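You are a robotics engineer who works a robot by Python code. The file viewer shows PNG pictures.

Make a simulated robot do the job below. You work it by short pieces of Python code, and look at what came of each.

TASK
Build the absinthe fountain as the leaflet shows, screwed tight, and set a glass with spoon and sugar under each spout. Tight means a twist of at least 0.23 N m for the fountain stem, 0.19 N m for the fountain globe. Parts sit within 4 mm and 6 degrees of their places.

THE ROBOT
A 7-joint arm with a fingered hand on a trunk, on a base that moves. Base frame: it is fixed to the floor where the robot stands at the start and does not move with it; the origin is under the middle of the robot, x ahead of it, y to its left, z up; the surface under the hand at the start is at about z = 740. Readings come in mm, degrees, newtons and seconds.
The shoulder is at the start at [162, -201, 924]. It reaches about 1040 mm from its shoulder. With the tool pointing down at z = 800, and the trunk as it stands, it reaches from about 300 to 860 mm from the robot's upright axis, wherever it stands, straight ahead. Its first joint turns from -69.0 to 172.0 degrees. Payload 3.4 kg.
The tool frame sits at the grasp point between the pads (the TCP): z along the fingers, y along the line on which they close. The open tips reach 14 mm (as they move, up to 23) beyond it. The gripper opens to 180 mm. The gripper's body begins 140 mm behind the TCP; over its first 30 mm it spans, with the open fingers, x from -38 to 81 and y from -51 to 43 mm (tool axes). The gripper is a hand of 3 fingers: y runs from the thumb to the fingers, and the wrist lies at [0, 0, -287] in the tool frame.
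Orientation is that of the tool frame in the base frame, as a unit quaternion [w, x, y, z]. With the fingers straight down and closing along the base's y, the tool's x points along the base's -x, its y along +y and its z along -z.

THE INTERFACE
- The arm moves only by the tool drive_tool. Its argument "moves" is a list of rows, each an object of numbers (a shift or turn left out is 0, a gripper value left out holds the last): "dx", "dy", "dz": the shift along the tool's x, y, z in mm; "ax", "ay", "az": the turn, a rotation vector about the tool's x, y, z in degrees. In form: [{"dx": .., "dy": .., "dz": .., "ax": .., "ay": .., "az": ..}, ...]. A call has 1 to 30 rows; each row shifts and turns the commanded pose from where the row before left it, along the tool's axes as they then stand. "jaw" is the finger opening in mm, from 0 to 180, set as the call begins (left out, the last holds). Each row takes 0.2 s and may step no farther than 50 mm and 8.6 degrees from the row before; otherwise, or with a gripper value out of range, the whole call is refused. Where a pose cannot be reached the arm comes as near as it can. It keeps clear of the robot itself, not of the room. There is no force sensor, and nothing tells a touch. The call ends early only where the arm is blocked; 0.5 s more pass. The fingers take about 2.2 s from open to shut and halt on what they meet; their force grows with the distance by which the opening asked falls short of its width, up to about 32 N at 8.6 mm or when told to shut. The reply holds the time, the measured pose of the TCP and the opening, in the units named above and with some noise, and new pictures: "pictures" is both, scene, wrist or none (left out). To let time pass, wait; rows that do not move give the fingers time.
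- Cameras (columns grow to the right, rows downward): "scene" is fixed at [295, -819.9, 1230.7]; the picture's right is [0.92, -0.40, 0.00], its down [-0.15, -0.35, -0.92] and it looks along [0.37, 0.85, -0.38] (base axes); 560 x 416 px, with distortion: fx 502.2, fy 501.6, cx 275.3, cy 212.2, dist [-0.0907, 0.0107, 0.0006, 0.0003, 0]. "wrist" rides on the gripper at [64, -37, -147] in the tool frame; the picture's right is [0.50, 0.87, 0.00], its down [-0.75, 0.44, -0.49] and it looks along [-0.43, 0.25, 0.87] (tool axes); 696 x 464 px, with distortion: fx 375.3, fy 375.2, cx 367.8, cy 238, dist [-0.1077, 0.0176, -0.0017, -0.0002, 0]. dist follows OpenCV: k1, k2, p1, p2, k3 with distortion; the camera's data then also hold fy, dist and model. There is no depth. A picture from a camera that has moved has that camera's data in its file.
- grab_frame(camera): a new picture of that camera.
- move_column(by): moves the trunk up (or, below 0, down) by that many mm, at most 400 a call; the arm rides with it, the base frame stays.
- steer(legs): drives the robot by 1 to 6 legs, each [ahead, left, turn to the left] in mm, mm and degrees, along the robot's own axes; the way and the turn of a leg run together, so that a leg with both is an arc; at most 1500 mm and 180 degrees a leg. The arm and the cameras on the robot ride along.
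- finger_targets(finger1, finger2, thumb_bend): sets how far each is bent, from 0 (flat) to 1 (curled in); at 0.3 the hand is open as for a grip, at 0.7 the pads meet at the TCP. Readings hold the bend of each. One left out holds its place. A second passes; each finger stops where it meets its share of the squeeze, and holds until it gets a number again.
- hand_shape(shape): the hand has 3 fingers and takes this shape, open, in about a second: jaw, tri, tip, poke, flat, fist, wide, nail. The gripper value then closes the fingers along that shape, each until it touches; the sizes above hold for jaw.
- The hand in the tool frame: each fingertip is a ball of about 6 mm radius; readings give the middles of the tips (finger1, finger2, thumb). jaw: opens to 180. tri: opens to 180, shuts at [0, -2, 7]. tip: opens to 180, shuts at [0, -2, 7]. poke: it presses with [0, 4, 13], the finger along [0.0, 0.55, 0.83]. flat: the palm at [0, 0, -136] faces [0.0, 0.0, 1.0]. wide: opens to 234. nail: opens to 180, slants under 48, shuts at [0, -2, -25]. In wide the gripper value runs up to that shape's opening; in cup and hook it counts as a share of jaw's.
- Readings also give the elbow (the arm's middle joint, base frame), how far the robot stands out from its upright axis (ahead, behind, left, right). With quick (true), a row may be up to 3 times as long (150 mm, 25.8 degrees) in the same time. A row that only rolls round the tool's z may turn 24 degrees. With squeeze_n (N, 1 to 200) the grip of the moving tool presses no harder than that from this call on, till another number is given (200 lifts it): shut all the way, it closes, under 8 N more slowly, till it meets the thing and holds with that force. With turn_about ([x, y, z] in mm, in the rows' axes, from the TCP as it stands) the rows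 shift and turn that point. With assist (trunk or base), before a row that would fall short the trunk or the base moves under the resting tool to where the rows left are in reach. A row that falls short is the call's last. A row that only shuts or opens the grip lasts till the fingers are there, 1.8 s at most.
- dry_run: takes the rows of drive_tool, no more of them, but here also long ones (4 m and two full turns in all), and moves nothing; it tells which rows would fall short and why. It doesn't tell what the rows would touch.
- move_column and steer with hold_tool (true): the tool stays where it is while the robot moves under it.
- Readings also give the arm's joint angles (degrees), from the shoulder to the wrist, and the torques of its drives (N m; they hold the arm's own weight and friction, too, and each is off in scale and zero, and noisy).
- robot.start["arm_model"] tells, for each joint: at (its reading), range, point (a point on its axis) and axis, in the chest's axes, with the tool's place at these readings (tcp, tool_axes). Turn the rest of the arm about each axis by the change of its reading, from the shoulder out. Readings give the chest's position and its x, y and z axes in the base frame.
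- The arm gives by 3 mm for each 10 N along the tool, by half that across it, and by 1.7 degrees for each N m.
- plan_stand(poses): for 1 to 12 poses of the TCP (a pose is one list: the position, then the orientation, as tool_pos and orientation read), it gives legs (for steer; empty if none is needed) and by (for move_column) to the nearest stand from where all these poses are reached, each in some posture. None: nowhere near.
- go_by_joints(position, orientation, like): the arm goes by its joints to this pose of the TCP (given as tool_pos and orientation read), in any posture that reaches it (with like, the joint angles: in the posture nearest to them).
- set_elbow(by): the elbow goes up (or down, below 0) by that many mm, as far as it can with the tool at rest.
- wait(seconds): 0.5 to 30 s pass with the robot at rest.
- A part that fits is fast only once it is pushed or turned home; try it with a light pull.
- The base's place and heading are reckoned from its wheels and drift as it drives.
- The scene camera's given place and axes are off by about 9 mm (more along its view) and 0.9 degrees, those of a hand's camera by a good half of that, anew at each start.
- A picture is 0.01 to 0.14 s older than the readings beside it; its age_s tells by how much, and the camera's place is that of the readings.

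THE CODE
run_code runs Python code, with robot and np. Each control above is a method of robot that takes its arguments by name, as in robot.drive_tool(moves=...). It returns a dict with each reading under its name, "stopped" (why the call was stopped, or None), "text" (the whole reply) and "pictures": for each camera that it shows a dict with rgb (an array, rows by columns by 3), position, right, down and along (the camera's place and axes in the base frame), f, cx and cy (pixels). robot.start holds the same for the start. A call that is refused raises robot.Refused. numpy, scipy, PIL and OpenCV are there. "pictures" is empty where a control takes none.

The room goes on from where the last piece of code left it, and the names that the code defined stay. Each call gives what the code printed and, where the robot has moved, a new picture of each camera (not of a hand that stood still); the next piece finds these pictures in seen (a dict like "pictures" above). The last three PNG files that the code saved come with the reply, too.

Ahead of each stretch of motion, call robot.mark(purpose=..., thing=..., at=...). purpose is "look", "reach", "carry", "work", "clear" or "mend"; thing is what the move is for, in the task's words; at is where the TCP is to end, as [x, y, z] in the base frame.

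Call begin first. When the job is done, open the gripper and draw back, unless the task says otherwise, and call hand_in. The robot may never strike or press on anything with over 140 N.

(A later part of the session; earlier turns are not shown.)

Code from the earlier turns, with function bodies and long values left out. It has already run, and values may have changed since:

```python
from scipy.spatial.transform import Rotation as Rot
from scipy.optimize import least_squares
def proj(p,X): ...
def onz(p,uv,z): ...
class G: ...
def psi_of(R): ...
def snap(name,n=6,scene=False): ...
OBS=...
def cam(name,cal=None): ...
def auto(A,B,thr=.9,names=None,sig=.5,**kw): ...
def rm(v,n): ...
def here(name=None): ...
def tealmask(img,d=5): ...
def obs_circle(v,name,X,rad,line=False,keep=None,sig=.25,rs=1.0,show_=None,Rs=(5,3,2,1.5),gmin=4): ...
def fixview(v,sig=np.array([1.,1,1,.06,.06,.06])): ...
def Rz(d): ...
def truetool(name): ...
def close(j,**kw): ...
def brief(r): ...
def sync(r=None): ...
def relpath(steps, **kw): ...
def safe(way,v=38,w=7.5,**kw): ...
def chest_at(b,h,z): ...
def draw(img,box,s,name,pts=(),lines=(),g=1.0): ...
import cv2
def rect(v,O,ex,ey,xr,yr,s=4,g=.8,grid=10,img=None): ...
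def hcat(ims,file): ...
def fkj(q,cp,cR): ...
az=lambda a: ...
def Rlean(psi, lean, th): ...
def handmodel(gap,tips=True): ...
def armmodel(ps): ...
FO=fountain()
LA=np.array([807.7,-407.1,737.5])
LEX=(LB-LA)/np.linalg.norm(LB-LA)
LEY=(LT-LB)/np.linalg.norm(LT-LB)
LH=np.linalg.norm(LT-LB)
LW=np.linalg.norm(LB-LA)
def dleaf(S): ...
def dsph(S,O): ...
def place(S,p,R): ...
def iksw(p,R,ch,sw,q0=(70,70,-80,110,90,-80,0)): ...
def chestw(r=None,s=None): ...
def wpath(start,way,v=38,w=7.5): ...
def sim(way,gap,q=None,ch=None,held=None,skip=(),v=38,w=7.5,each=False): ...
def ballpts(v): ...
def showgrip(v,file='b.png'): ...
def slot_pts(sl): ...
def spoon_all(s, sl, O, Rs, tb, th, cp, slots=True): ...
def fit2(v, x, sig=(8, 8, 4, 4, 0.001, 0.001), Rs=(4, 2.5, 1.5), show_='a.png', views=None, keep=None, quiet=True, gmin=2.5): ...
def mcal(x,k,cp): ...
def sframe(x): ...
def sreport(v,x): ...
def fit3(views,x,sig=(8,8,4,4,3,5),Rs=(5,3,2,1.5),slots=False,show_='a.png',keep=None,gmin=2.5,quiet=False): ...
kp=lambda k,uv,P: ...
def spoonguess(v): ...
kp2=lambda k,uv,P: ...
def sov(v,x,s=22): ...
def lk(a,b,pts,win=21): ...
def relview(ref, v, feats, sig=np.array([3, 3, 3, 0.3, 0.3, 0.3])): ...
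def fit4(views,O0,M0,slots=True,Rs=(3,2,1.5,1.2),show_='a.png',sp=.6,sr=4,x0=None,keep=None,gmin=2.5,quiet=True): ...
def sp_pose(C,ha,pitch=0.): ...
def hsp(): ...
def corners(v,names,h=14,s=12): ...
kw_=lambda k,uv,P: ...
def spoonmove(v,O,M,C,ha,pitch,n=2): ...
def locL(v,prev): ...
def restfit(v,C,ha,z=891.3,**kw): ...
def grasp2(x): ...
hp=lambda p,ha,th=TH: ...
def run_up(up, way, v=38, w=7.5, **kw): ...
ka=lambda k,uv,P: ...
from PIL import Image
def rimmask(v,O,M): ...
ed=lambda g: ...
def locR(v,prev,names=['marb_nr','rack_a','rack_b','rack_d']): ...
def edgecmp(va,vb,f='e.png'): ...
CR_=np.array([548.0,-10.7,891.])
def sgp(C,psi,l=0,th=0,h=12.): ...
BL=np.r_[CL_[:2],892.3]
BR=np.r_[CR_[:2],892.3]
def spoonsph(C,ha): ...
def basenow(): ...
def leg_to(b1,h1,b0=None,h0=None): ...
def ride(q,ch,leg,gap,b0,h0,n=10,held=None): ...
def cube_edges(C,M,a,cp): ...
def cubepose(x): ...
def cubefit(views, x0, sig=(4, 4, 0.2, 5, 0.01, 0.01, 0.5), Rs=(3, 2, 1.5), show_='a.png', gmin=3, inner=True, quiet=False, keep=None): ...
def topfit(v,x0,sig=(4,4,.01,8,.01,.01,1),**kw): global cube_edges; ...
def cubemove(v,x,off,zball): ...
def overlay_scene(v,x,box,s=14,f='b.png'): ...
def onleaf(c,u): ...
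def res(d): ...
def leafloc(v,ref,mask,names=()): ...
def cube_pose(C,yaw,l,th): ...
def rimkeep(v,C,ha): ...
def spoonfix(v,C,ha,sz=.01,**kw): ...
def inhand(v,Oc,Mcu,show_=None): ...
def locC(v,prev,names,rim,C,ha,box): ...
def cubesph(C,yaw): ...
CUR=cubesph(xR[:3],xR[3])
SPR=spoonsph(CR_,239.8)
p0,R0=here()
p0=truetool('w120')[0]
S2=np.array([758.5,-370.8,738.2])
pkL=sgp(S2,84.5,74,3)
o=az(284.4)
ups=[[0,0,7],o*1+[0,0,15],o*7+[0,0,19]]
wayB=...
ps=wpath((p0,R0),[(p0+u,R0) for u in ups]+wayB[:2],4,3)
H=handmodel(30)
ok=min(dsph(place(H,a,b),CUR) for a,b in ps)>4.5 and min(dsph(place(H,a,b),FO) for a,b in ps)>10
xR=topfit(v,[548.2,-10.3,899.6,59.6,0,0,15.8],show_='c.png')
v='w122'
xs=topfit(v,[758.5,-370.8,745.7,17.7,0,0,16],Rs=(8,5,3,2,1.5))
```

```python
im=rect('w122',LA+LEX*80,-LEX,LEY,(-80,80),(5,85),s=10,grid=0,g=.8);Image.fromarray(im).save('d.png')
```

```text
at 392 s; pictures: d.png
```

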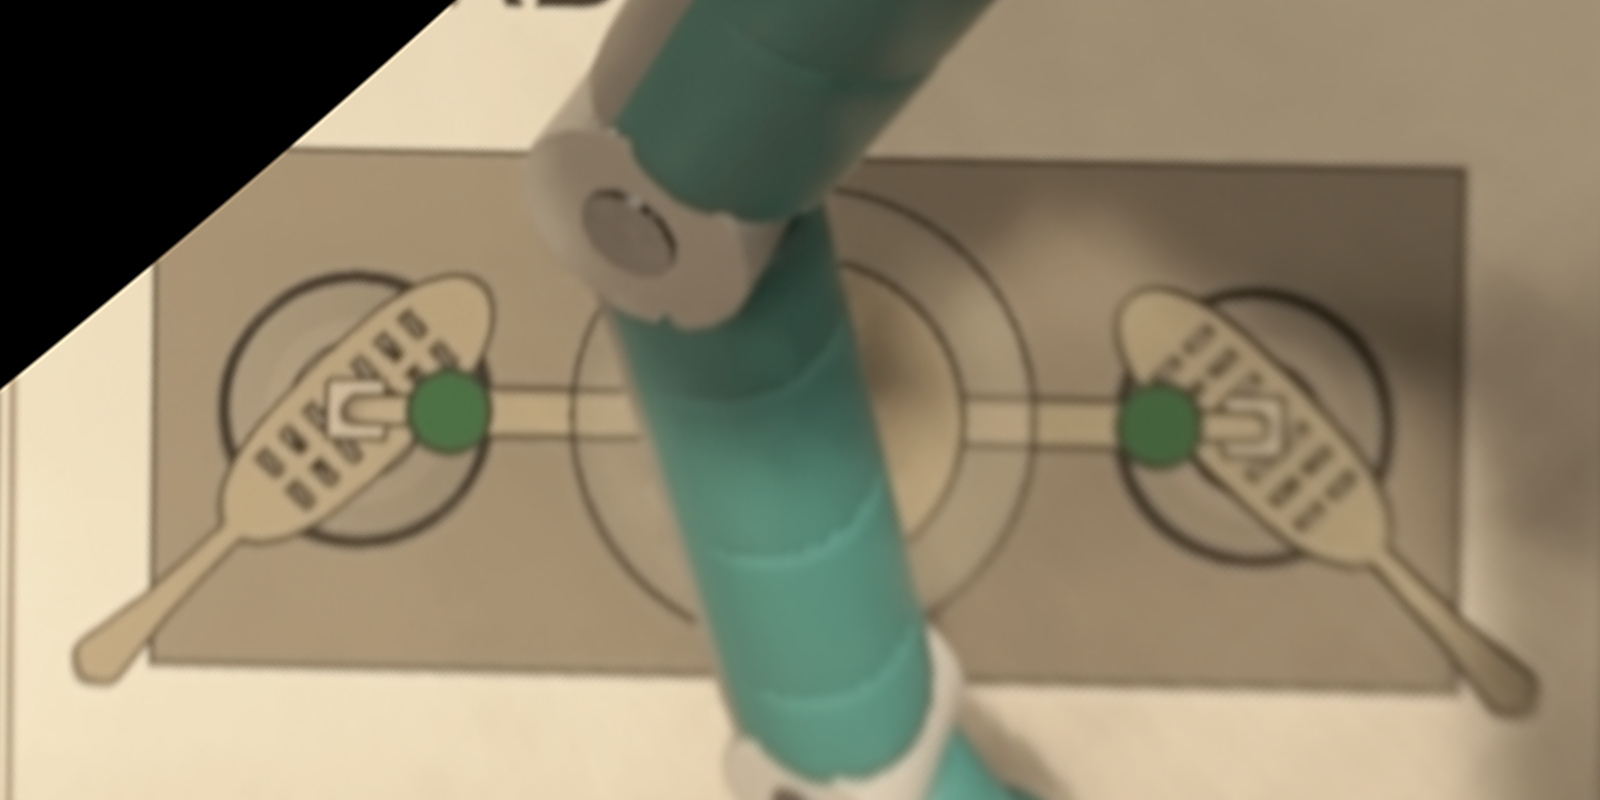

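```python
hcat([rect('w122',LA+LEX*80,-LEX,LEY,(-60,-28),(28,60),s=24,grid=0,g=.9),rect('w122',LA+LEX*80,-LEX,LEY,(29,61),(27,59),s=24,grid=0,g=.9)],'d.png')
hcat([draw(cam('w122')['rgb'],(590,90,670,180),9,None,g=.9),draw(cam('w122')['rgb'],(450,240,540,330),9,None,g=.9)],'e.png')
```

```text
at 392 s; pictures: d.png, e.png
```

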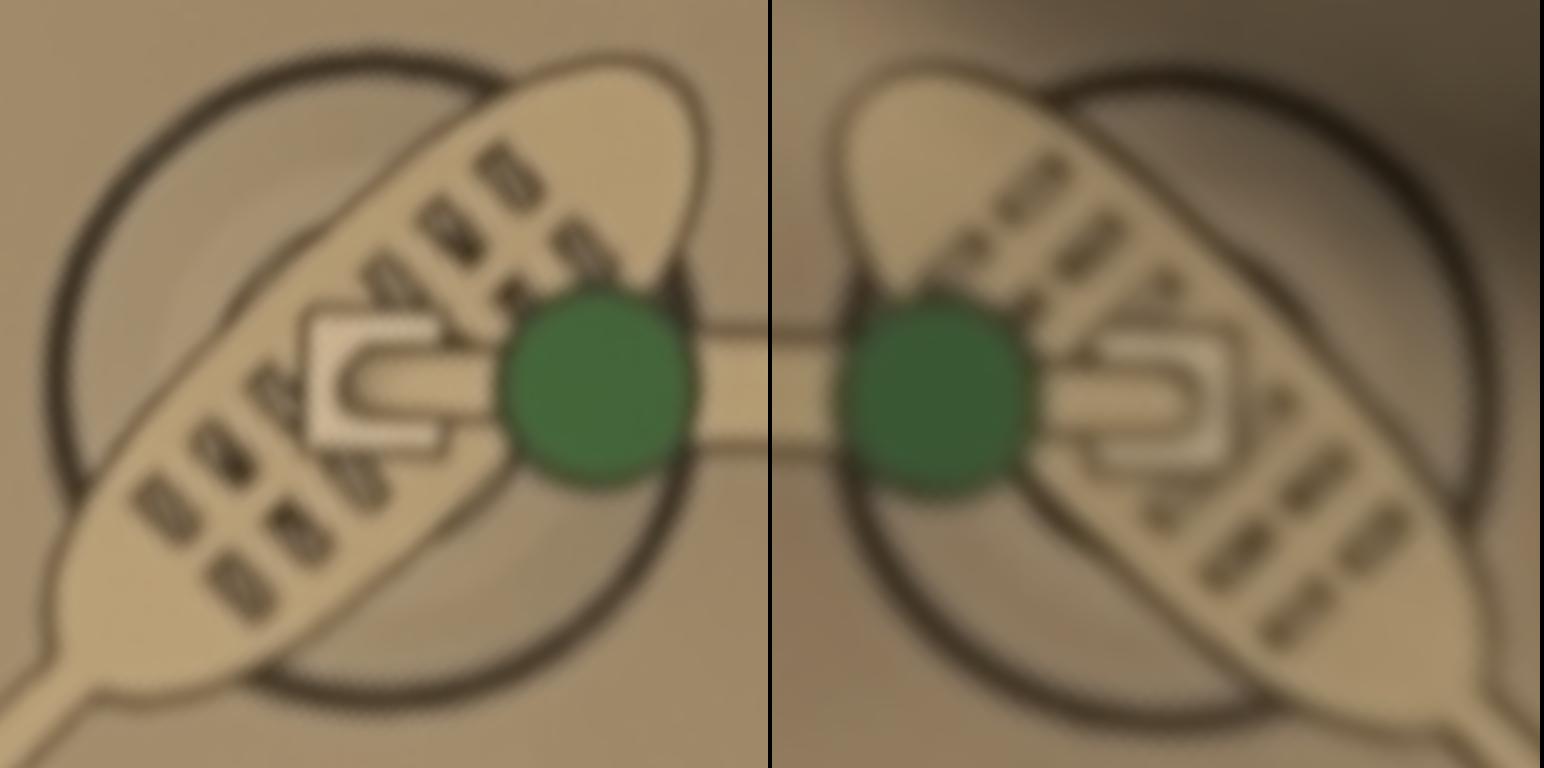

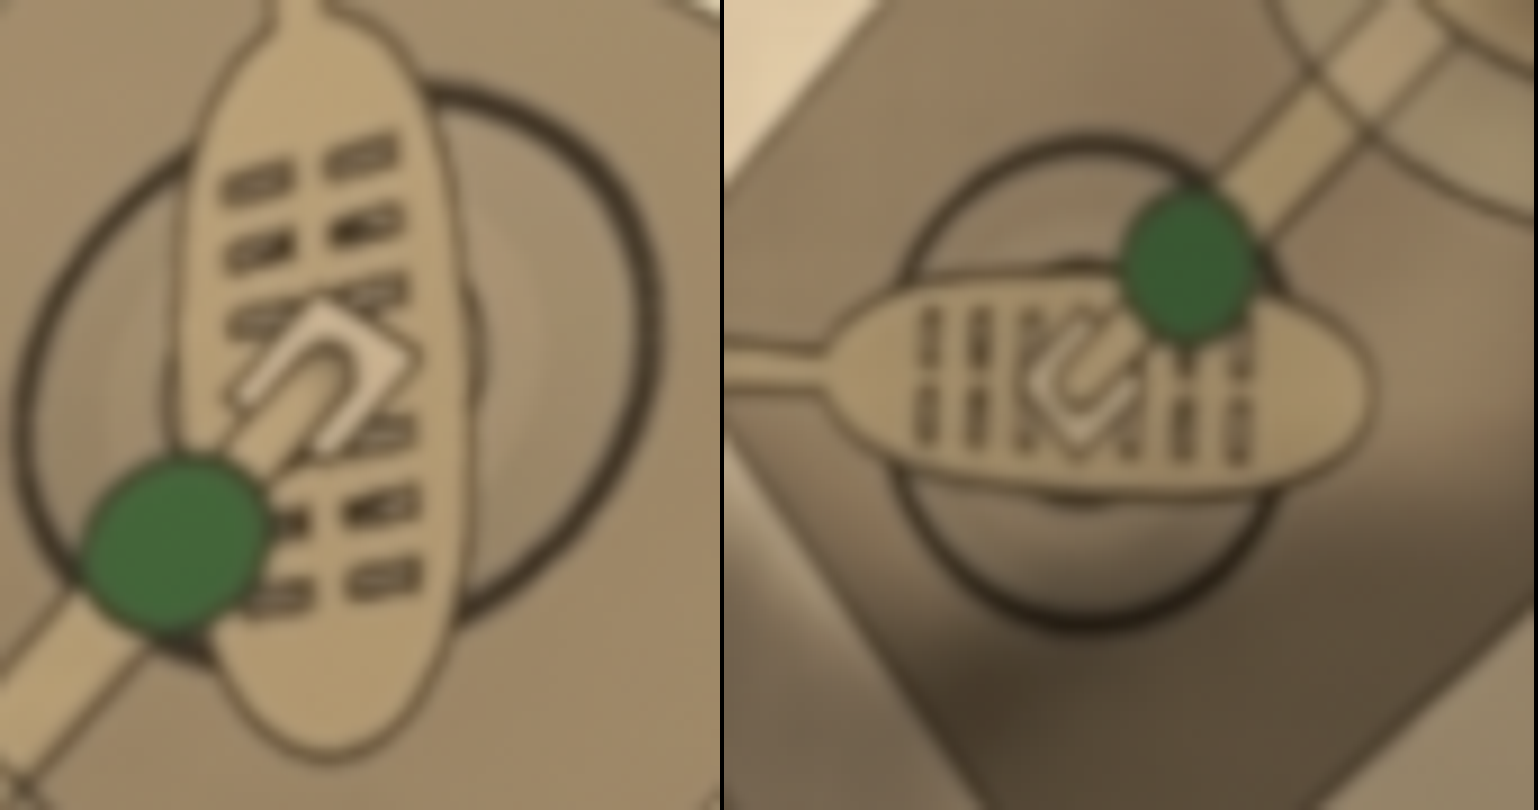

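```python
c=cam('w122')
Image.fromarray(draw(c['rgb'],(380,0,640,330),4,None,lines=[proj(c,[LA+LEY*t for t in np.linspace(0,60,9)]),proj(c,[LA+LEX*t for t in np.linspace(0,180,19)])],g=.8)).save('d.png')
S2=np.array([757.9,-370.7,738.2])
for psi in (27,30,35,42):
  for gap in (28,36):
    out=[]
    for th in (0,3,5):
        p,R=sgp(S2,psi,150,th);out.append(round(float(dleaf(place(handmodel(gap),p,R))),1))
    print(psi,gap,out)
H=handmodel(19)
for psi in (27,30.6,34,38):
    print(psi,[(th,*max((round(float(dsph(place(H,*sgp(BL,psi,l,th)),FO)),1),l) for l in range(100,200,10))) for th in (3,5,6)])
```

```text
27 28 [8.6, 9.7, 10.5]
27 36 [5.1, 6.4, 7.2]
30 28 [8.7, 9.9, 10.6]
30 36 [5.3, 6.5, 7.4]
35 28 [9.1, 10.3, 11.1]
35 36 [5.7, 7.0, 7.9]
42 28 [10.0, 11.2, 12.1]
42 36 [6.8, 8.1, 9.0]
27 [(3, 15.2, 190), (5, 17.2, 160), (6, 17.5, 150)]
30.6 [(3, 16.0, 170), (5, 17.1, 150), (6, 18.1, 140)]
34 [(3, 16.2, 150), (5, 17.5, 130), (6, 18.6, 130)]
38 [(3, 16.6, 120), (5, 17.9, 120), (6, 18.4, 120)]
at 392 s; pictures: d.png
```

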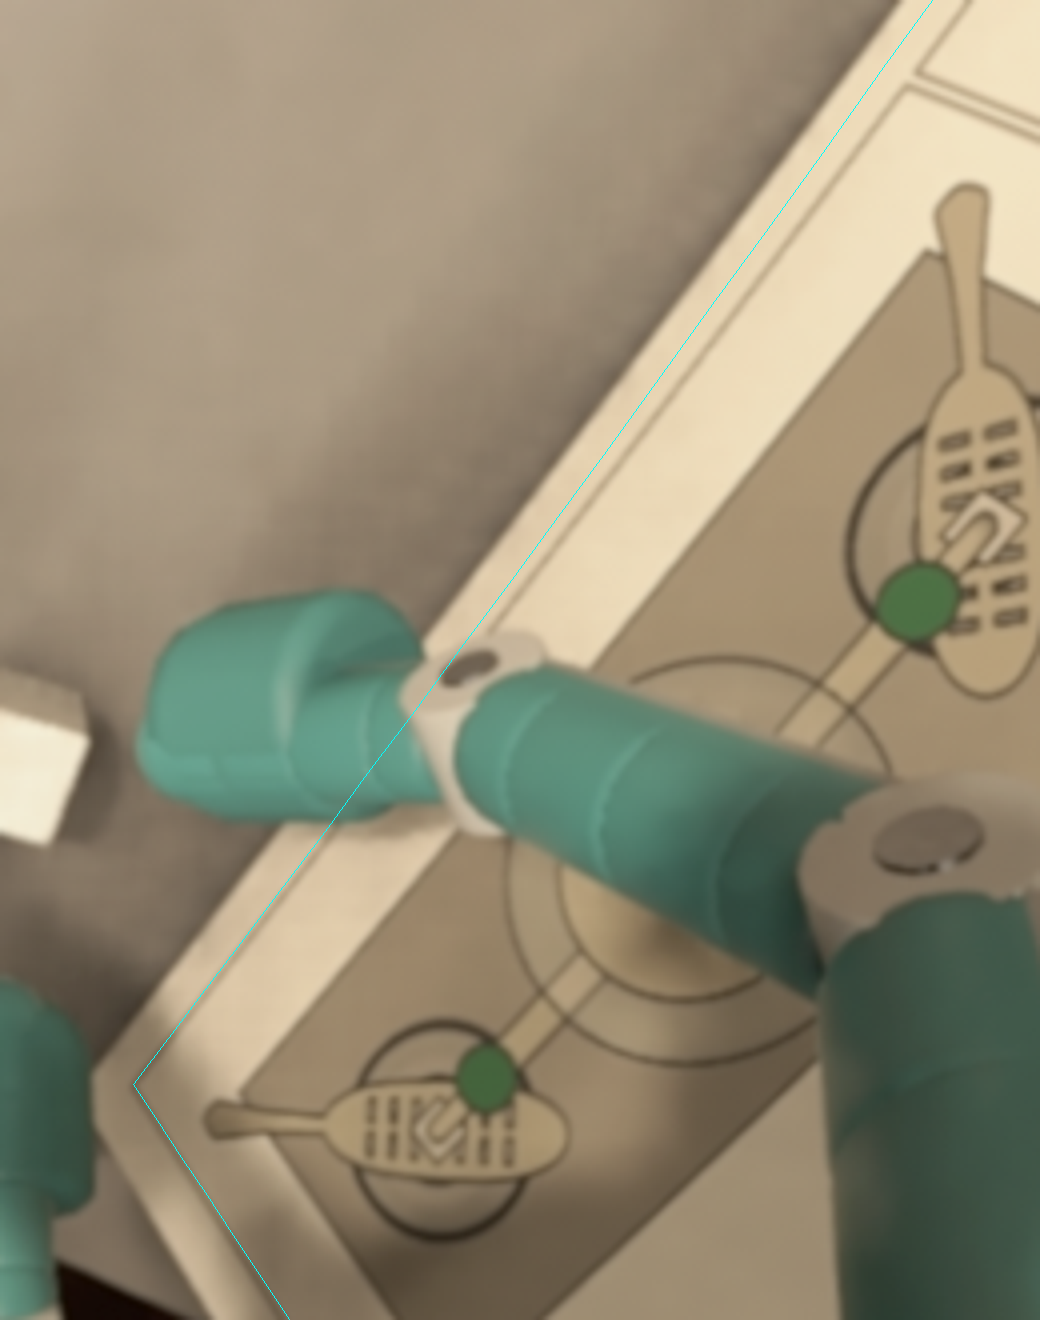

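```python
# align w122 on the cube, then find the leaflet plane that makes rectified views agree
rm('w122','sug2');OBS.append(('w122','sug2',tuple(proj(cam('w122'),xs[:3]+[0,0,xs[6]/2])[0]),.2))
G.L['sug2']=np.array([758.3,-370.8,753.7]);fixview('w122')
from scipy.optimize import minimize
def planeimgs(x,views,xr=(20,200),yr=(2,100),s=2):
    n=np.cross(LEX,LEY);Q=Rot.from_rotvec(np.radians(x[1])*LEX+np.radians(x[2])*LEY).as_matrix();O=LA+LEX*40+LEY*20+n*x[0];out=[]
    for v in views:
        c=cam(v);g=c['rgb'].astype(np.float32).mean(2);g=np.log(g+10);g=g-cv2.GaussianBlur(g,(0,0),4);m=(~tealmask(c['rgb'],10)).astype(np.float32)
        m[:,:2]=0;m[:,-2:]=0;m[:2]=0;m[-2:]=0;m[190:,50:205]=0;m[190:,560:]*=0 if v!='w122' else 1;m[190:,580:690]=0
        Xg,Yg=np.meshgrid(np.arange(xr[0],xr[1],1/s)-40,np.arange(yr[1],yr[0],-1/s)-20);uv=proj(c,O+np.outer(Xg.ravel(),Q@LEX)+np.outer(Yg.ravel(),Q@LEY)).astype(np.float32)
        f=lambda a:cv2.remap(a,uv[:,0].reshape(Xg.shape),uv[:,1].reshape(Xg.shape),cv2.INTER_LINEAR);out.append((cv2.GaussianBlur(f(g),(0,0),1.5),f(m)>.99))
    return out
def cost(x,views=('w122','w113','w116','w112','w111')):
    o=planeimgs(x,views);t=0
    for b,mb in o[1:]:
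        m=o[0][1]&mb;a=o[0][0][m];b=b[m];t+=np.corrcoef(a,b)[0,1]
    return -t
print(np.cross(LEX,LEY),[round(cost([d,0,0]),2) for d in range(-8,9)])
for v in ('w113','w116','w112','w111'): print(v,[round(cost([d,0,0],('w122',v)),2) for d in range(-8,9)])
print(onz(cam('w122'),(380+900/4,0),738),onz(cam('w122'),(380+430/4,612/4),738),onz(cam('w122'),(380+95/4,1063/4),738))
```

```text
w122 view fix [ 0.33  0.33  0.03 -0.    0.    0.  ] res [0. 0.]
[ 0.86  0.1  -0.51] [np.float64(-3.06), np.float64(-2.8), np.float64(-2.33), np.float64(-1.68), np.float64(-1.05), np.float64(-0.52), np.float64(-0.14), np.float64(0.1), np.float64(0.29), np.float64(0.36), np.float64(0.3), np.float64(0.12), np.float64(-0.01), np.float64(-0.04), np.float64(-0.06), np.float64(-0.08), np.float64(-0.07)]
w113 [np.float64(-0.76), np.float64(-0.61), np.float64(-0.44), np.float64(-0.23), np.float64(-0.05), np.float64(0.08), np.float64(0.15), np.float64(0.19), np.float64(0.21), np.float64(0.21), np.float64(0.17), np.float64(0.11), np.float64(0.06), np.float64(0.03), np.float64(0.0), np.float64(-0.01), np.float64(-0.02)]
w116 [np.float64(-0.81), np.float64(-0.69), np.float64(-0.5), np.float64(-0.27), np.float64(-0.08), np.float64(0.07), np.float64(0.15), np.float64(0.2), np.float64(0.22), np.float64(0.22), np.float64(0.18), np.float64(0.12), np.float64(0.06), np.float64(0.03), np.float64(0.01), np.float64(-0.01), np.float64(-0.02)]
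w112 [np.float64(-0.81), np.float64(-0.77), np.float64(-0.72), np.float64(-0.63), np.float64(-0.55), np.float64(-0.45), np.float64(-0.36), np.float64(-0.29), np.float64(-0.21), np.float64(-0.17), np.float64(-0.13), np.float64(-0.1), np.float64(-0.1), np.float64(-0.08), np.float64(-0.09), np.float64(-0.1), np.float64(-0.11)]
w111 [np.float64(-0.68), np.float64(-0.73), np.float64(-0.67), np.float64(-0.54), np.float64(-0.37), np.float64(-0.21), np.float64(-0.08), np.float64(0.0), np.float64(0.08), np.float64(0.11), np.float64(0.07), np.float64(-0.01), np.float64(-0.03), np.float64(-0.01), np.float64(0.02), np.float64(0.05), np.float64(0.07)]
[ 786.02 -242.56  738.  ] [ 792.41 -326.01  738.  ] [ 801.23 -407.39  738.  ]
at 392 s; pictures: none, as the robot has not moved
```

```python
o_=minimize(cost,[-8,0,0],method='Nelder-Mead',options=dict(xatol=.05,fatol=.002,initial_simplex=np.array([[-8,0,0],[-9.5,0,0],[-8,1.5,0],[-8,0,1.]])));print(o_.x,o_.fun)
x=o_.x;n=np.cross(LEX,LEY);Q=Rot.from_rotvec(np.radians(x[1])*LEX+np.radians(x[2])*LEY).as_matrix();O=LA+LEX*40+LEY*20+n*x[0]
LEX0,LEY0,LA0=LEX.copy(),LEY.copy(),LA.copy()
LEX,LEY=Q@LEX0,Q@LEY0;LA=O-LEX*40-LEY*20;nL=np.cross(LEX,LEY);print(LA,LEX,LEY)
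c=cam('w122');print([onleaf(c,u).round(1) for u in [(380+900/4,0),(380+430/4,612/4),(380+95/4,1063/4)]])
LA=LA-LEY*3-LEX*4;LW+=8;LH+=6
S2=np.array([758.3,-370.8,738.2])
for psi in (27,30,35,42,50,57,117,125,132):
  for gap in (24,28,36):
    out=[]
    for th in (0,3,5):
        p,R=sgp(S2,psi,170 if psi<60 else 60,th,h=12.5);out.append(round(float(dleaf(place(handmodel(gap),p,R))),1))
    print(psi,gap,out)
print('now',dleaf(place(handmodel(36),*truetool('w122'))))
```

```text
[-10.23  -0.16  -1.47] -3.462523336894432
[ 798.1  -408.21  743.15] [-0.09  1.   -0.01] [0.5  0.06 0.86]
[array([ 784. , -244.4,  743.4]), array([ 790.6, -325.6,  742.5]), array([ 798.4, -404.1,  744.2])]
27 24 [0.0, 1.3, 2.1]
27 28 [-1.7, -0.4, 0.5]
27 36 [-5.2, -3.7, -2.8]
30 24 [0.1, 1.4, 2.2]
30 28 [-1.6, -0.3, 0.6]
30 36 [-5.1, -3.6, -2.6]
35 24 [0.4, 1.7, 2.6]
35 28 [-1.3, 0.0, 1.0]
35 36 [-4.7, -3.3, -2.3]
42 24 [1.2, 2.5, 3.3]
42 28 [-0.5, 0.9, 1.8]
42 36 [-3.8, -2.3, -1.3]
50 24 [2.5, 3.8, 4.7]
50 28 [0.9, 2.3, 3.2]
50 36 [-2.2, -0.8, 0.2]
57 24 [4.1, 5.3, 6.2]
57 28 [2.6, 3.9, 4.8]
57 36 [-0.3, 1.1, 2.0]
117 24 [3.1, 2.2, 1.5]
117 28 [1.6, 0.6, -0.1]
117 36 [-1.4, -2.5, -3.3]
125 24 [1.6, 0.7, 0.1]
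125 28 [0.0, -1.0, -1.6]
125 36 [-3.2, -4.3, -5.0]
132 24 [0.7, -0.2, -0.7]
132 28 [-1.0, -1.9, -2.5]
132 36 [-4.4, -5.3, -6.0]
now 25.086261513478043
at 392 s; pictures: none, as the robot has not moved
```

```python
def gripcfg(rel,a=7.75):
    # rel: cube yaw seen in the tool frame (deg); finds the shift at which all three balls touch
    M=Rz(rel)[:2,:2];U=np.array([[np.cos(t),np.sin(t)] for t in np.radians([30,150,270])])
    def cont(x):
        B=(U*x[2]-x[:2])@M;Cq=np.clip(B,-a+.5,a-.5);d=B-Cq;return np.linalg.norm(d,axis=1)-6.5,d/np.linalg.norm(d,axis=1)[:,None],B
    o=least_squares(lambda x:cont(x)[0],[0,0,15.5]);_,n,B=cont(o.x);Uc=U@M
    return o.x.round(2),np.degrees(np.arctan2(Uc[:,0]*n[:,1]-Uc[:,1]*n[:,0],(Uc*n).sum(1))).round(0)
def relyaw(R,yaw): u=R.T@az(yaw);return np.degrees(np.arctan2(u[1],u[0]))%90
for psi in (98,102,105,108,111,114,117):
    p,R=sgp(S2,psi,0,0,h=12.5);cl=[round(float(dleaf(place(handmodel(g),*sgp(S2,psi,l,th,h=12.5)))),1) for g in (26,28) for l,th in ((0,0),(90,2))]
    pp=psi+3.4-90
    print(psi,'leaf',cl,'grip',gripcfg(relyaw(R,17.8)),'place psi %.1f'%pp,[(th,*max((round(float(dsph(place(H,*sgp(BL,pp,l,th)),FO)),1),l) for l in range(100,260,10))) for th in (3,5)])
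for psi in (-46,-50,-55,-60):
    p,R=sgp(S2,psi,0,0,h=12.5);print(psi,[round(float(dleaf(place(handmodel(g),*sgp(S2,psi,l,th,h=12.5)))),1) for g in (26,28) for l,th in ((0,0),(210,3))],gripcfg(relyaw(R,17.8)))
```

```text
98 leaf [7.9, 7.5, 7.4, 6.9] grip (array([-1.57,  0.5 , 15.42]), array([  6.,   4., -16.])) place psi 11.4 [(3, 9.1, 230), (5, 12.5, 210)]
102 leaf [6.6, 6.1, 6.0, 5.5] grip (array([-1.48,  0.83, 15.45]), array([ 10.,   0., -11.])) place psi 15.4 [(3, 10.6, 220), (5, 14.2, 210)]
105 leaf [5.6, 5.2, 5.0, 4.5] grip (array([-1.32,  1.03, 15.44]), array([14., -3., -7.])) place psi 18.4 [(3, 11.8, 220), (5, 15.4, 210)]
108 leaf [4.7, 4.3, 4.0, 3.6] grip (array([-1.08,  1.19, 15.41]), array([19., -6., -5.])) place psi 21.4 [(3, 13.0, 210), (5, 15.9, 190)]
111 leaf [3.9, 3.5, 3.2, 2.8] grip (array([-0.76,  1.33, 15.35]), array([21., -9., -3.])) place psi 24.4 [(3, 14.2, 210), (5, 16.7, 170)]
114 leaf [3.1, 2.7, 2.4, 2.0] grip (array([-0.39,  1.42, 15.31]), array([ 18., -12.,  -2.])) place psi 27.4 [(3, 15.4, 200), (5, 17.2, 160)]
117 leaf [2.4, 2.1, 1.6, 1.3] grip (array([-0.02,  1.45, 15.3 ]), array([ 15., -15.,  -0.])) place psi 30.4 [(3, 16.1, 170), (5, 17.2, 150)]
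-46 [8.6, 9.3, 8.1, 8.7] (array([ 1.53,  0.71, 15.44]), array([-2., -8., 13.]))
-50 [7.2, 7.9, 6.6, 7.3] (array([ 1.36,  0.99, 15.44]), array([  2., -13.,   8.]))
-55 [5.6, 6.4, 4.9, 5.7] (array([ 0.94,  1.26, 15.38]), array([  7., -21.,   4.]))
-60 [4.1, 5.0, 3.4, 4.3] (array([ 0.34,  1.43, 15.31]), array([ 12., -18.,   1.]))
at 392 s; pictures: none, as the robot has not moved
```

```python
for b,h in (((-40,290),5),((-45,330),10)):
  ch=chest_at(b,h,1404)
  for pp,l,th in ((20,200,5),(20,180,5),(20,170,6),(20,160,6),(22,160,6),(22,150,6),(43,115,6),(43,115,4)):
    p,R=sgp(BL,pp,l,th);out=[]
    for sw in (8,16):
        q,e=iksw(p,R,ch,sw);out.append(round(float(dsph(armmodel(fkj(q,*ch)[2]),FO)),1))
    print(b,h,pp,l,th,'hand',round(float(dsph(place(H,p,R),FO)),1),'arm',out)
```

```text
(-40, 290) 5 20 200 5 hand 15.5 arm [22.1, 24.7]
(-40, 290) 5 20 180 5 hand 15.2 arm [27.3, 29.8]
(-40, 290) 5 20 170 6 hand 16.0 arm [31.6, 34.3]
(-40, 290) 5 20 160 6 hand 14.9 arm [32.4, 36.4]
(-40, 290) 5 22 160 6 hand 16.0 arm [32.4, 36.4]
(-40, 290) 5 22 150 6 hand 14.7 arm [33.0, 38.2]
(-40, 290) 5 43 115 6 hand 16.5 arm [32.8, 38.5]
(-40, 290) 5 43 115 4 hand 15.5 arm [28.0, 33.9]
(-45, 330) 10 20 200 5 hand 15.5 arm [23.3, 25.8]
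(-45, 330) 10 20 180 5 hand 15.2 arm [28.4, 30.8]
(-45, 330) 10 20 170 6 hand 16.0 arm [33.0, 35.3]
(-45, 330) 10 20 160 6 hand 14.9 arm [34.3, 37.3]
(-45, 330) 10 22 160 6 hand 16.0 arm [34.3, 37.3]
(-45, 330) 10 22 150 6 hand 14.7 arm [34.8, 39.0]
(-45, 330) 10 43 115 6 hand 16.5 arm [34.3, 39.9]
(-45, 330) 10 43 115 4 hand 15.5 arm [29.7, 35.2]
at 392 s; pictures: none, as the robot has not moved
```

```python
Rg=Rlean(106,85,2);offc=np.array([-1.25,1.1,7.])
p,R=truetool('w122');Cs=np.array([758.3,-370.8])
pg=np.r_[Cs,750.0]-Rg@offc;print(pg,dleaf(place(handmodel(27),pg,Rg)))
d=pg+[0,0,12]-p;Q=Rg@R.T;print(d,Rot.from_matrix(Q).as_rotvec(degrees=True))
print([round(float(dleaf(place(handmodel(g),p+d*s,Rot.from_rotvec(Rot.from_matrix(Q).as_rotvec()*s).as_matrix()@R))),1) for s,g in ((0,36),(.33,36),(.66,33),(1,30))])
r=relpath([(d,3,Q)],jaw=27)
v='w123';snap(v,12,True)
leafloc(v,'w122',[(545,10,690,190),(415,215,560,450)])
xs=topfit(v,[758.3,-370.8,745.7,17.8,0,0,16],Rs=(6,3,2,1.5))
overlay_scene(v,xs,(405,310,480,375),12)
```

```text
[ 757.61 -369.05  756.95] 4.620220919515379
[  1.34   0.58 -15.4 ] [  0.65  -1.66 -21.41]
[25.1, 19.0, 14.1, 9.6]
t 393.6 world [ 760.65 -369.23  767.45] err [0.71 0.64 1.66] psi 105.7 roterr [-0.14 -0.1  -0.26] gap 27.4 
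  q [63.3, 47.1, -103.6, 51.0, 93.7, -53.4, 36.8] tau [21.73, 6.95, 4.56, -1.36, -0.5, -0.02, -0.01] elbow [454.9, -355.4, 1269.8] 
  tips [[17.0, 9.4, 6.8], [-16.6, 10.3, 6.8], [0.2, -19.8, 7.1]] 
  dF [ 0.95  1.14 -1.29 -0.42  0.23  0.02]
w123 25 [-0.3   0.86 -0.66  0.11  0.   -0.1 ] 1.98 tool [ 760.39 -369.41  768.32]
['w123'] cube [ 758.27 -370.93  745.7    18.07    0.      0.     15.81]
  in tool [-1.24 -1.84 22.66] balls in cube [[19.7, 9.5, 15.3], [1.8, -19.0, 16.5], [-14.0, 11.7, 15.3]]
at 394 s; pictures: scene, wrist, a.png, b.png
```

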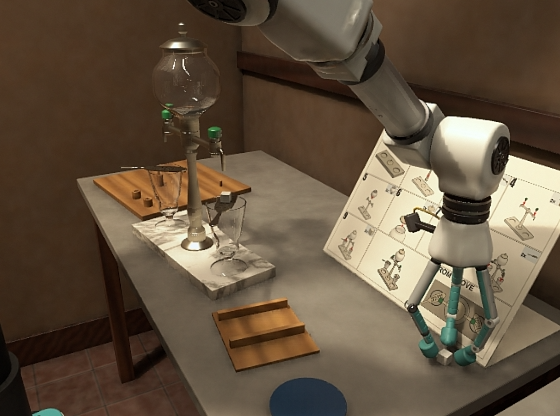

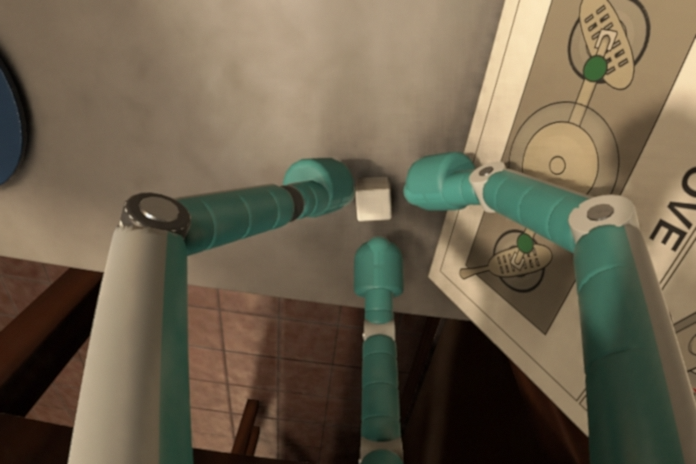

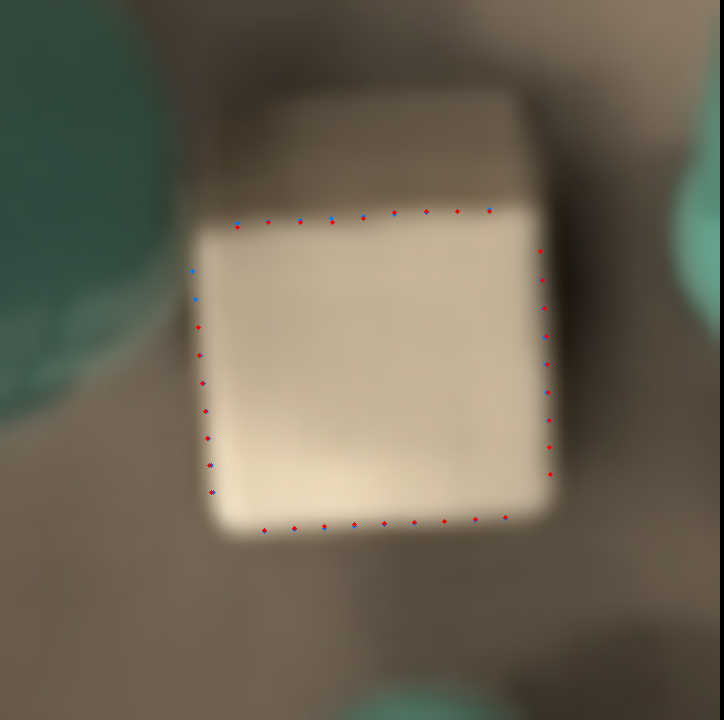

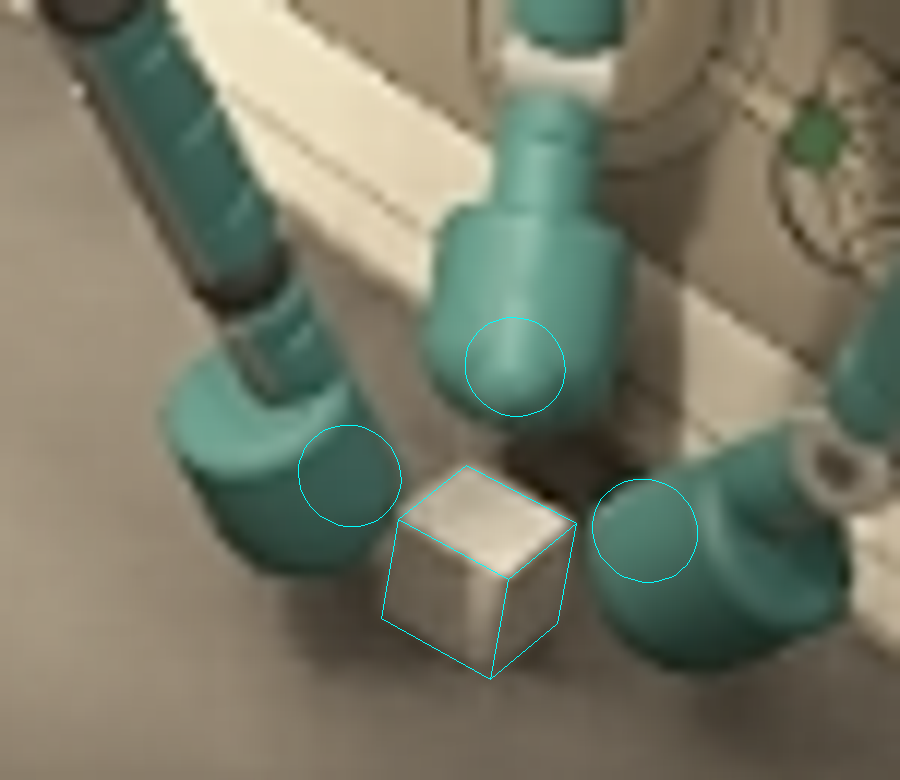

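```python
d=pg-truetool('w123')[0]+[0,0,.3];print(d)
relpath([(d*[1,1,0]+[0,0,-3],1),([0,0,d[2]+3],2)])
v='w124';snap(v,12,True)
leafloc(v,'w123',[(500,10,690,160),(435,225,560,350)])
xs=topfit(v,[758.3,-370.8,745.7,17.8,0,0,16],Rs=(5,3,2,1.5));print(dleaf(place(handmodel(27),*truetool(v))))
overlay_scene(v,xs,(410,320,480,380),13)
```

```text
[ -2.78   0.36 -11.07]
t 394.5 world [ 757.54 -370.52  757.12] err [ 0.38 -1.01  2.4 ] psi 105.7 roterr [-0.07 -0.11 -0.24] gap 27.4 
  q [62.0, 46.1, -103.0, 49.1, 94.2, -52.8, 35.9] tau [20.46, 6.01, 5.23, -1.36, -0.56, 0.11, -0.13] elbow [455.5, -352.9, 1264.3] 
  tips [[17.0, 9.4, 6.8], [-16.6, 10.3, 6.8], [0.2, -19.8, 7.1]] 
  dF [-3.24  0.27  3.31 -0.08 -0.79 -0.08]
w124 47 [-1.12 -0.08 -0.38  0.23  0.54  0.05] 0.56 tool [ 757.71 -369.59  757.12]
['w124'] cube [ 758.63 -370.86  745.7    17.94    0.      0.     15.65]
  in tool [-0.64  1.06 11.46] balls in cube [[16.7, 10.3, 4.3], [-1.1, -18.2, 5.3], [-16.9, 12.3, 4.0]]
4.993079099663522
at 395 s; pictures: scene, wrist, a.png, b.png
```

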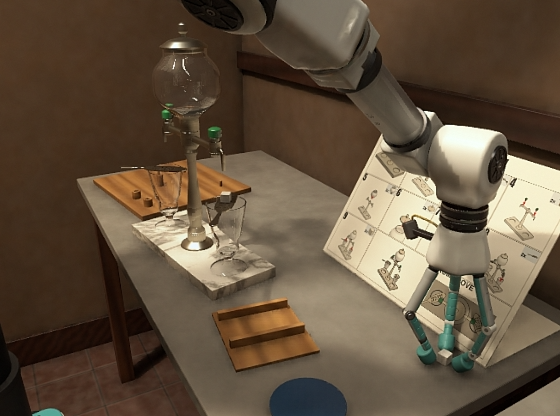

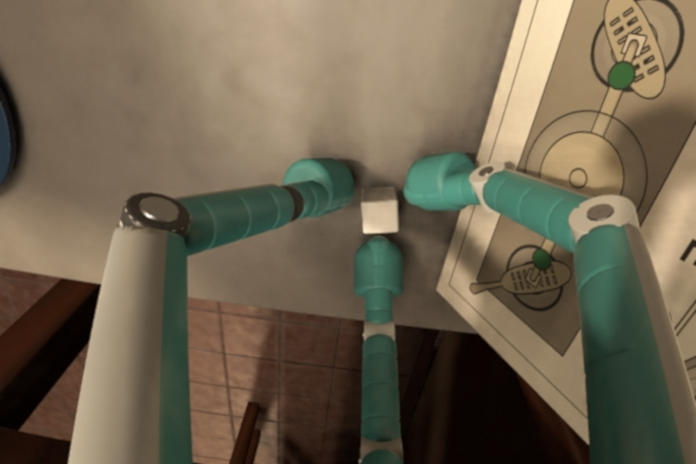

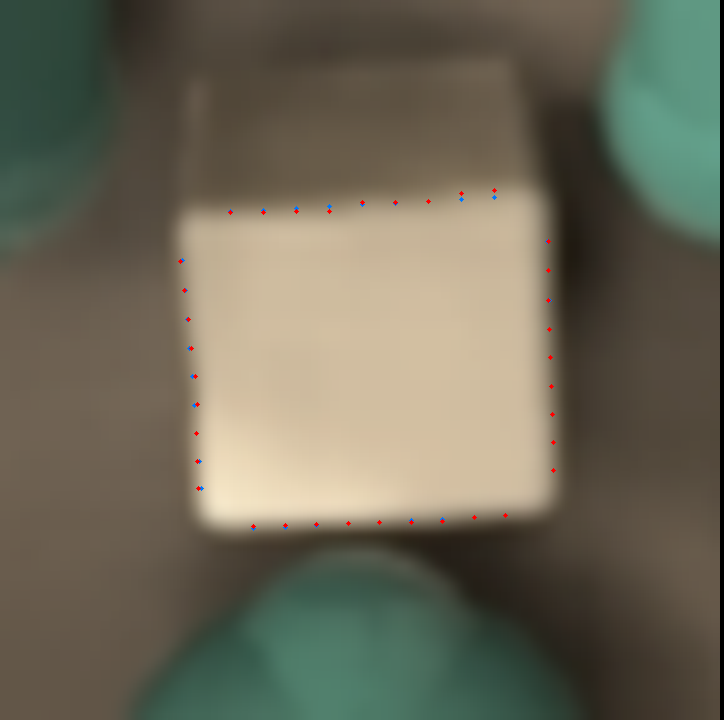

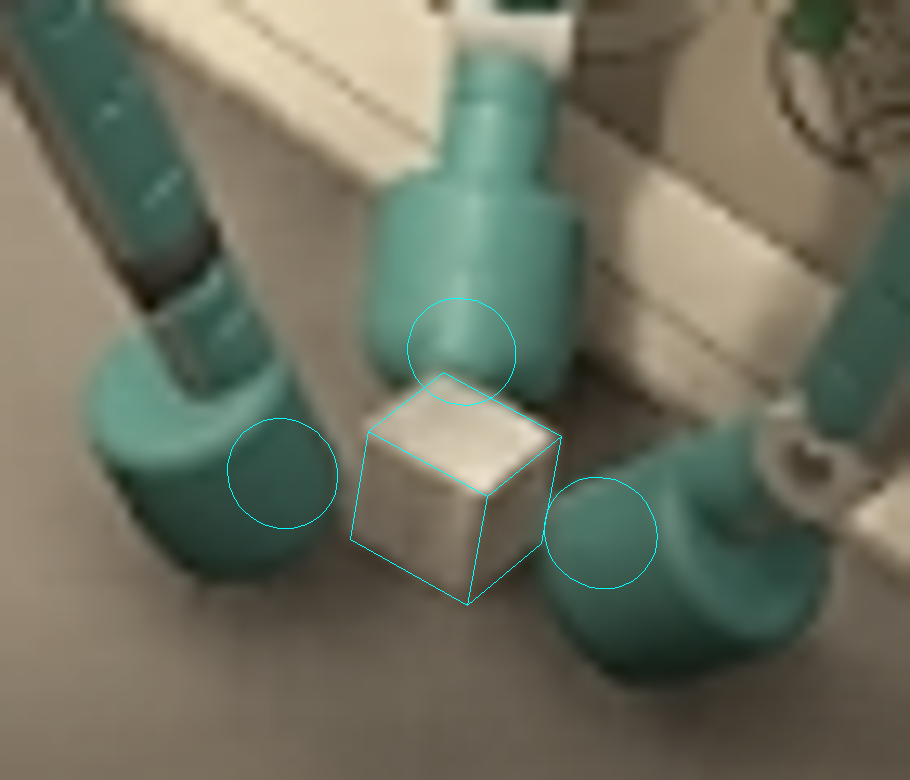

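```python
r=close(12,squeeze_n=5);brief(r)
v='w125';snap(v,12,True)
leafloc(v,'w124',[(520,10,690,160),(445,235,555,360)])
xs2=topfit(v,xs);overlay_scene(v,xs2,(410,320,480,380),13)
```

```text
t 395.7 q7 35.9 tau7 -0.04 gap 17.5 rad [12.9 13.4 14.4] lat [ 0.3 -0.1  0. ] tipz [7.2 5.8 6.3] pos [759.5, -369.4, 759.1] 
w125 60 [-1.29 -0.05 -0.32  0.23  0.59  0.06] 0.11 tool [ 757.79 -369.73  756.95]
['w125'] cube [ 758.68 -370.91  745.7    17.35   -0.      0.     15.82]
  in tool [-0.57  0.99 11.29] balls in cube [[11.1, 6.8, 3.8], [-1.0, -12.1, 5.9], [-12.6, 9.0, 4.7]]
at 396 s; pictures: scene, wrist, a.png, b.png
```

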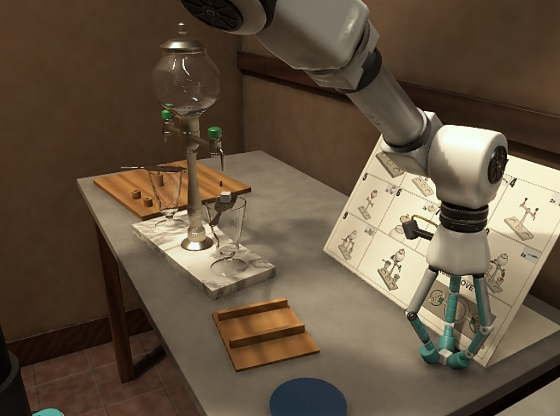

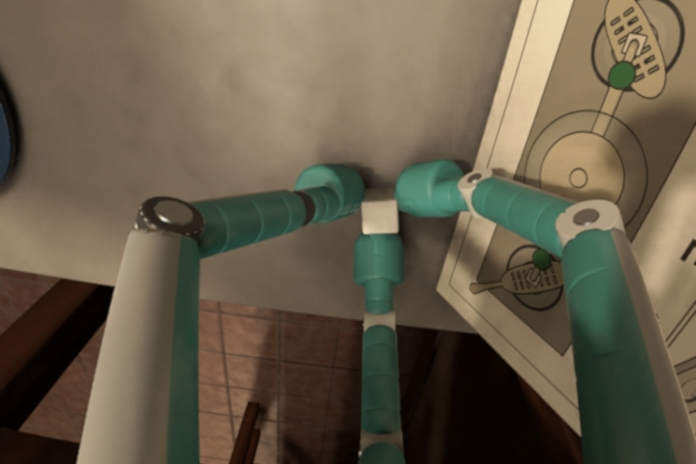

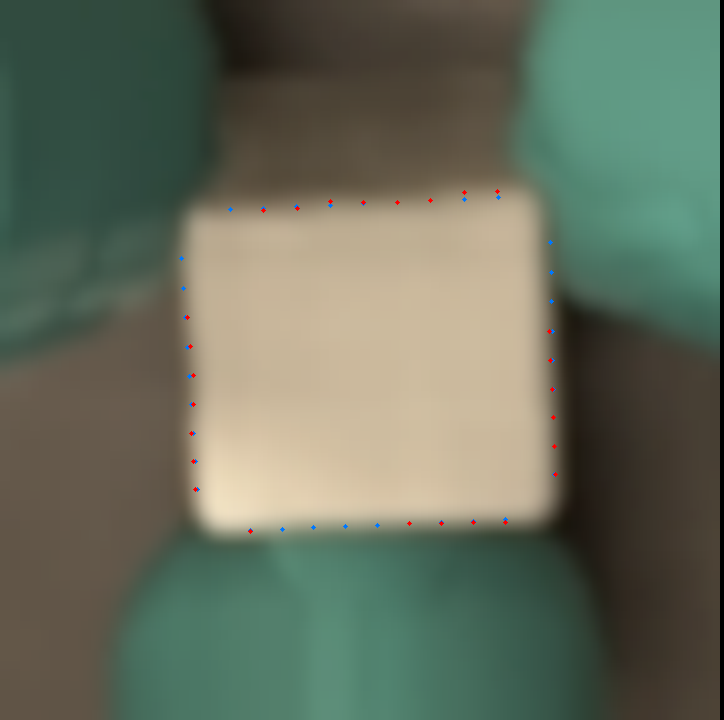

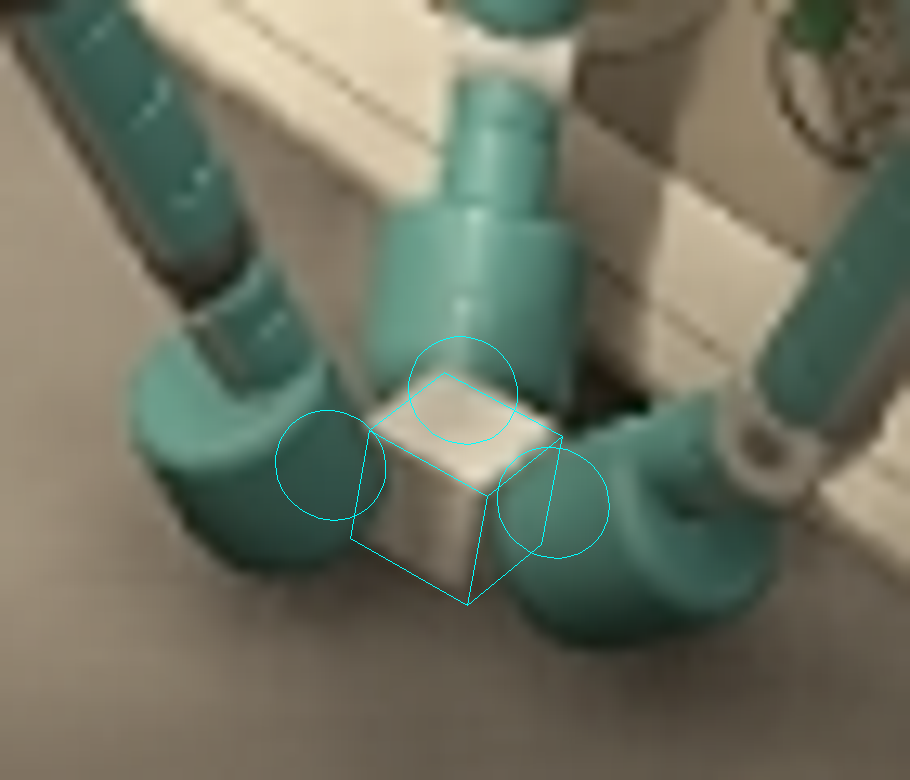

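```python
p,R=truetool('w125');Cc,Mc=cubepose(xs2);Oc=R.T@(Cc-p);Mcu=R.T@Mc;psi_c=psi_of(R);yaw_c=xs2[3]+90;hc=np.r_[Oc,11][None]
TL=np.array([488.1,221.5,899.9]);plL=cube_pose(TL,104.4+90,170,6);print(plL[0],psi_of(plL[1]))
b0,h0=basenow();print(b0,h0)
wayC=[(p+[-3,0,45],R),([690,-315,885],Rlean(80,110,3)),([525,-200,945],Rlean(35,150,3))]
q4=sim(wayC,17,held=hc,v=36)
for B8,H8 in (((-40,300),3),((-55,300),5),((-50,280),0)):
    leg2=leg_to(B8,H8);print(leg2)
    ch8=ride(q4,chestw(),leg2,17,b0,h0,n=8)
    oL=az(104.4)
    wayL=[([365,200,950],Rlean(28,165,4)),([400,295,945],Rlean(21,170,6)),(plL[0]+oL*100+[0,0,17],plL[1]),(plL[0]+oL*55+[0,0,14],plL[1])]
    q5=sim(wayL,17,q=q4,ch=ch8,held=hc)
    q6=sim([(plL[0]+oL*25+[0,0,10],plL[1]),plL],17,q=q5,ch=ch8,held=hc,v=10)
    plR2=sgp(BR,-40,330,4)
    wayM=[(plL[0]+oL*45+[0,0,20],plL[1]),(plL[0]+oL*100+[0,0,22],plL[1]),([400,300,945],Rlean(12,170,4)),([360,170,950],Rlean(0,180,3)),([385,10,950],Rlean(-18,200,2)),([470,-110,945],Rlean(-32,280,3)),(plR2[0]+az(284.4)*100+[0,0,22],plR2[1]),(plR2[0]+az(284.4)*55+[0,0,20],plR2[1])]
    q7=sim(wayM,28,q=q6,ch=ch8)
```

```text
[486.09 220.94 911.05] 18.394379172193922
[70.76 17.94] 15.276519556783631
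11 rows; arm-F,hand-F,held-F,leaf,glass,zmin,qmargin [208. 133. 174.  22. 130. 760.  10.] ikerr 0.0 end q [  80.   75. -113.  134.   61.  -71.   25.] sw 11 end [208. 133. 174. 286. 130. 923.  10.]
[np.float64(-64.68399108492419), np.float64(296.63525327182623), np.float64(-12.276519556783631)]
[[ 525 -200  945  208  133  286  130   79]
 [ 502 -178  945  188  122  305  117   61]
 [ 479 -156  945  171  117  323  108   52]
 [ 457 -133  945  155  114  340  104   51]
 [ 436 -109  945  141  111  357  101   51]
 [ 415  -85  945  131  106  373  100   62]
 [ 395  -60  945  123  101  389  104   80]
 [ 376  -35  945  119  102  403  113  104]
 [ 358  -10  945  118  101  418  127  130]] psi 47.3 elbow [ 130. -266. 1366.]
12 rows; arm-F,hand-F,held-F,leaf,glass,zmin,qmargin [ 64.  22.  47. 402.  19. 903.   8.] ikerr 0.0 end q [  79.   30. -109.  111.   66.  -73.   19.] sw 6 end [ 64.  22.  47. 402.  19. 903.  33.]
6 rows; arm-F,hand-F,held-F,leaf,glass,zmin,qmargin [ 33.  12.  25. 355.   9. 889.  33.] ikerr 0.0 end q [  79.   36. -110.  111.   65.  -70.   14.] sw 7 end [ 33.  17.  30. 355.   9. 889.  33.]
22 rows; arm-F,hand-F,held-F,leaf,glass,zmin,qmargin [ 47.  14. 999. 237.  15. 904.   8.] ikerr 0.0 end q [  89.   52. -117.   84.   96.  -65.  -96.] sw 23 end [103.  20. 999. 243.  26. 914.  30.]
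[np.float64(-74.24866418822796), np.float64(300.19236205546576), np.float64(-10.276519556783631)]
[[ 525 -200  945  208  133  286  130   79]
 [ 502 -176  945  187  121  305  115   60]
 [ 479 -152  945  167  115  323  105   50]
 [ 456 -127  945  150  112  341  101   48]
 [ 434 -102  945  136  105  358   96   50]
 [ 413  -76  945  125   98  374   96   64]
 [ 393  -49  945  118   95  390  102   86]
 [ 373  -23  945  115   97  405  114  112]
 [ 353    5  945  116   96  421  131  140]] psi 45.3 elbow [ 135. -259. 1366.]
11 rows; arm-F,hand-F,held-F,leaf,glass,zmin,qmargin [ 67.  22.  47. 402.  19. 903.   8.] ikerr 0.0 end q [  80.   32. -109.  110.   66.  -72.   18.] sw 6 end [ 67.  22.  47. 402.  19. 903.  34.]
6 rows; arm-F,hand-F,held-F,leaf,glass,zmin,qmargin [ 34.  12.  25. 355.   9. 889.  34.] ikerr 0.0 end q [  79.   37. -110.  109.   66.  -69.   13.] sw 8 end [ 34.  17.  30. 355.   9. 889.  35.]
22 rows; arm-F,hand-F,held-F,leaf,glass,zmin,qmargin [ 49.  14. 999. 237.  15. 904.  10.] ikerr 0.0 end q [  89.   53. -116.   82.   97.  -65.  -98.] sw 23 end [103.  20. 999. 243.  26. 914.  31.]
[np.float64(-85.10987570127814), np.float64(276.6019187828204), np.float64(-15.276519556783631)]
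[[ 525 -200  945  208  133  286  130   79]
 [ 499 -184  945  194  128  308  123   66]
 [ 473 -167  945  182  129  329  119   61]
 [ 448 -150  945  172  132  350  120   65]
 [ 423 -131  945  164  138  370  124   67]
 [ 399 -112  945  159  138  390  127   77]
 [ 375  -92  945  156  139  408  134   93]
 [ 353  -71  945  156  143  427  144  114]
 [ 331  -50  945  158  145  445  158  137]] psi 50.3 elbow [  91. -294. 1366.]
13 rows; arm-F,hand-F,held-F,leaf,glass,zmin,qmargin [ 67.  22.  47. 402.  19. 903.   8.] ikerr 0.0 end q [  79.   23. -108.  105.   68.  -73.   17.] sw 5 end [ 67.  22.  47. 402.  19. 903.  39.]
6 rows; arm-F,hand-F,held-F,leaf,glass,zmin,qmargin [ 34.  12.  25. 355.   9. 889.  38.] ikerr 0.0 end q [  79.   29. -109.  105.   67.  -70.   12.] sw 7 end [ 34.  17.  30. 355.   9. 889.  38.]
22 rows; arm-F,hand-F,held-F,leaf,glass,zmin,qmargin [ 48.  14. 999. 237.  15. 904.  12.] ikerr 0.0 end q [  88.   44. -115.   80.   97.  -66.  -97.] sw 23 end [103.  20. 999. 243.  26. 914.  32.]
at 396 s; pictures: none, as the robot has not moved
```

```python
robot.mark(purpose='carry',thing='sugar cube',at=[486,221,911])
relpath([([0,0,5],1),([-1,0,11],1)])
v='w126';snap(v,12,True)
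Oc2,Mc2,xi=inhand(v,Oc,Mcu)
hcat([draw(cam(v)['rgb'],(345,170,420,250),8,None,g=.9) for v in ('w125','w126')],'c.png')
```

```text
t 396.6 world [ 757.95 -369.73  772.77] err [ 1.79 -0.22  2.05] psi 105.7 roterr [-0.19 -0.17 -0.28] gap 17.1 
  q [63.6, 48.5, -103.4, 53.5, 92.5, -53.6, 38.3] tau [21.44, 7.22, 5.5, -1.14, -0.66, -0.14, -0.02] elbow [451.1, -359.8, 1276.0] 
  tips [[11.0, 6.7, 7.2], [-11.5, 7.5, 7.4], [0.0, -14.4, 6.3]] 
  dF [ 0.79 -0.32 -1.99  0.03  0.11  0.01]
['w126'] cube [ 758.85 -371.13  761.53   17.47   -0.28    0.5    15.69]
  in tool [-0.67  1.11 11.29] balls in cube [[11.1, 6.8, 3.8], [-0.6, -12.4, 4.3], [-12.6, 9.2, 4.7]]
at 397 s; pictures: scene, wrist, c.png
```

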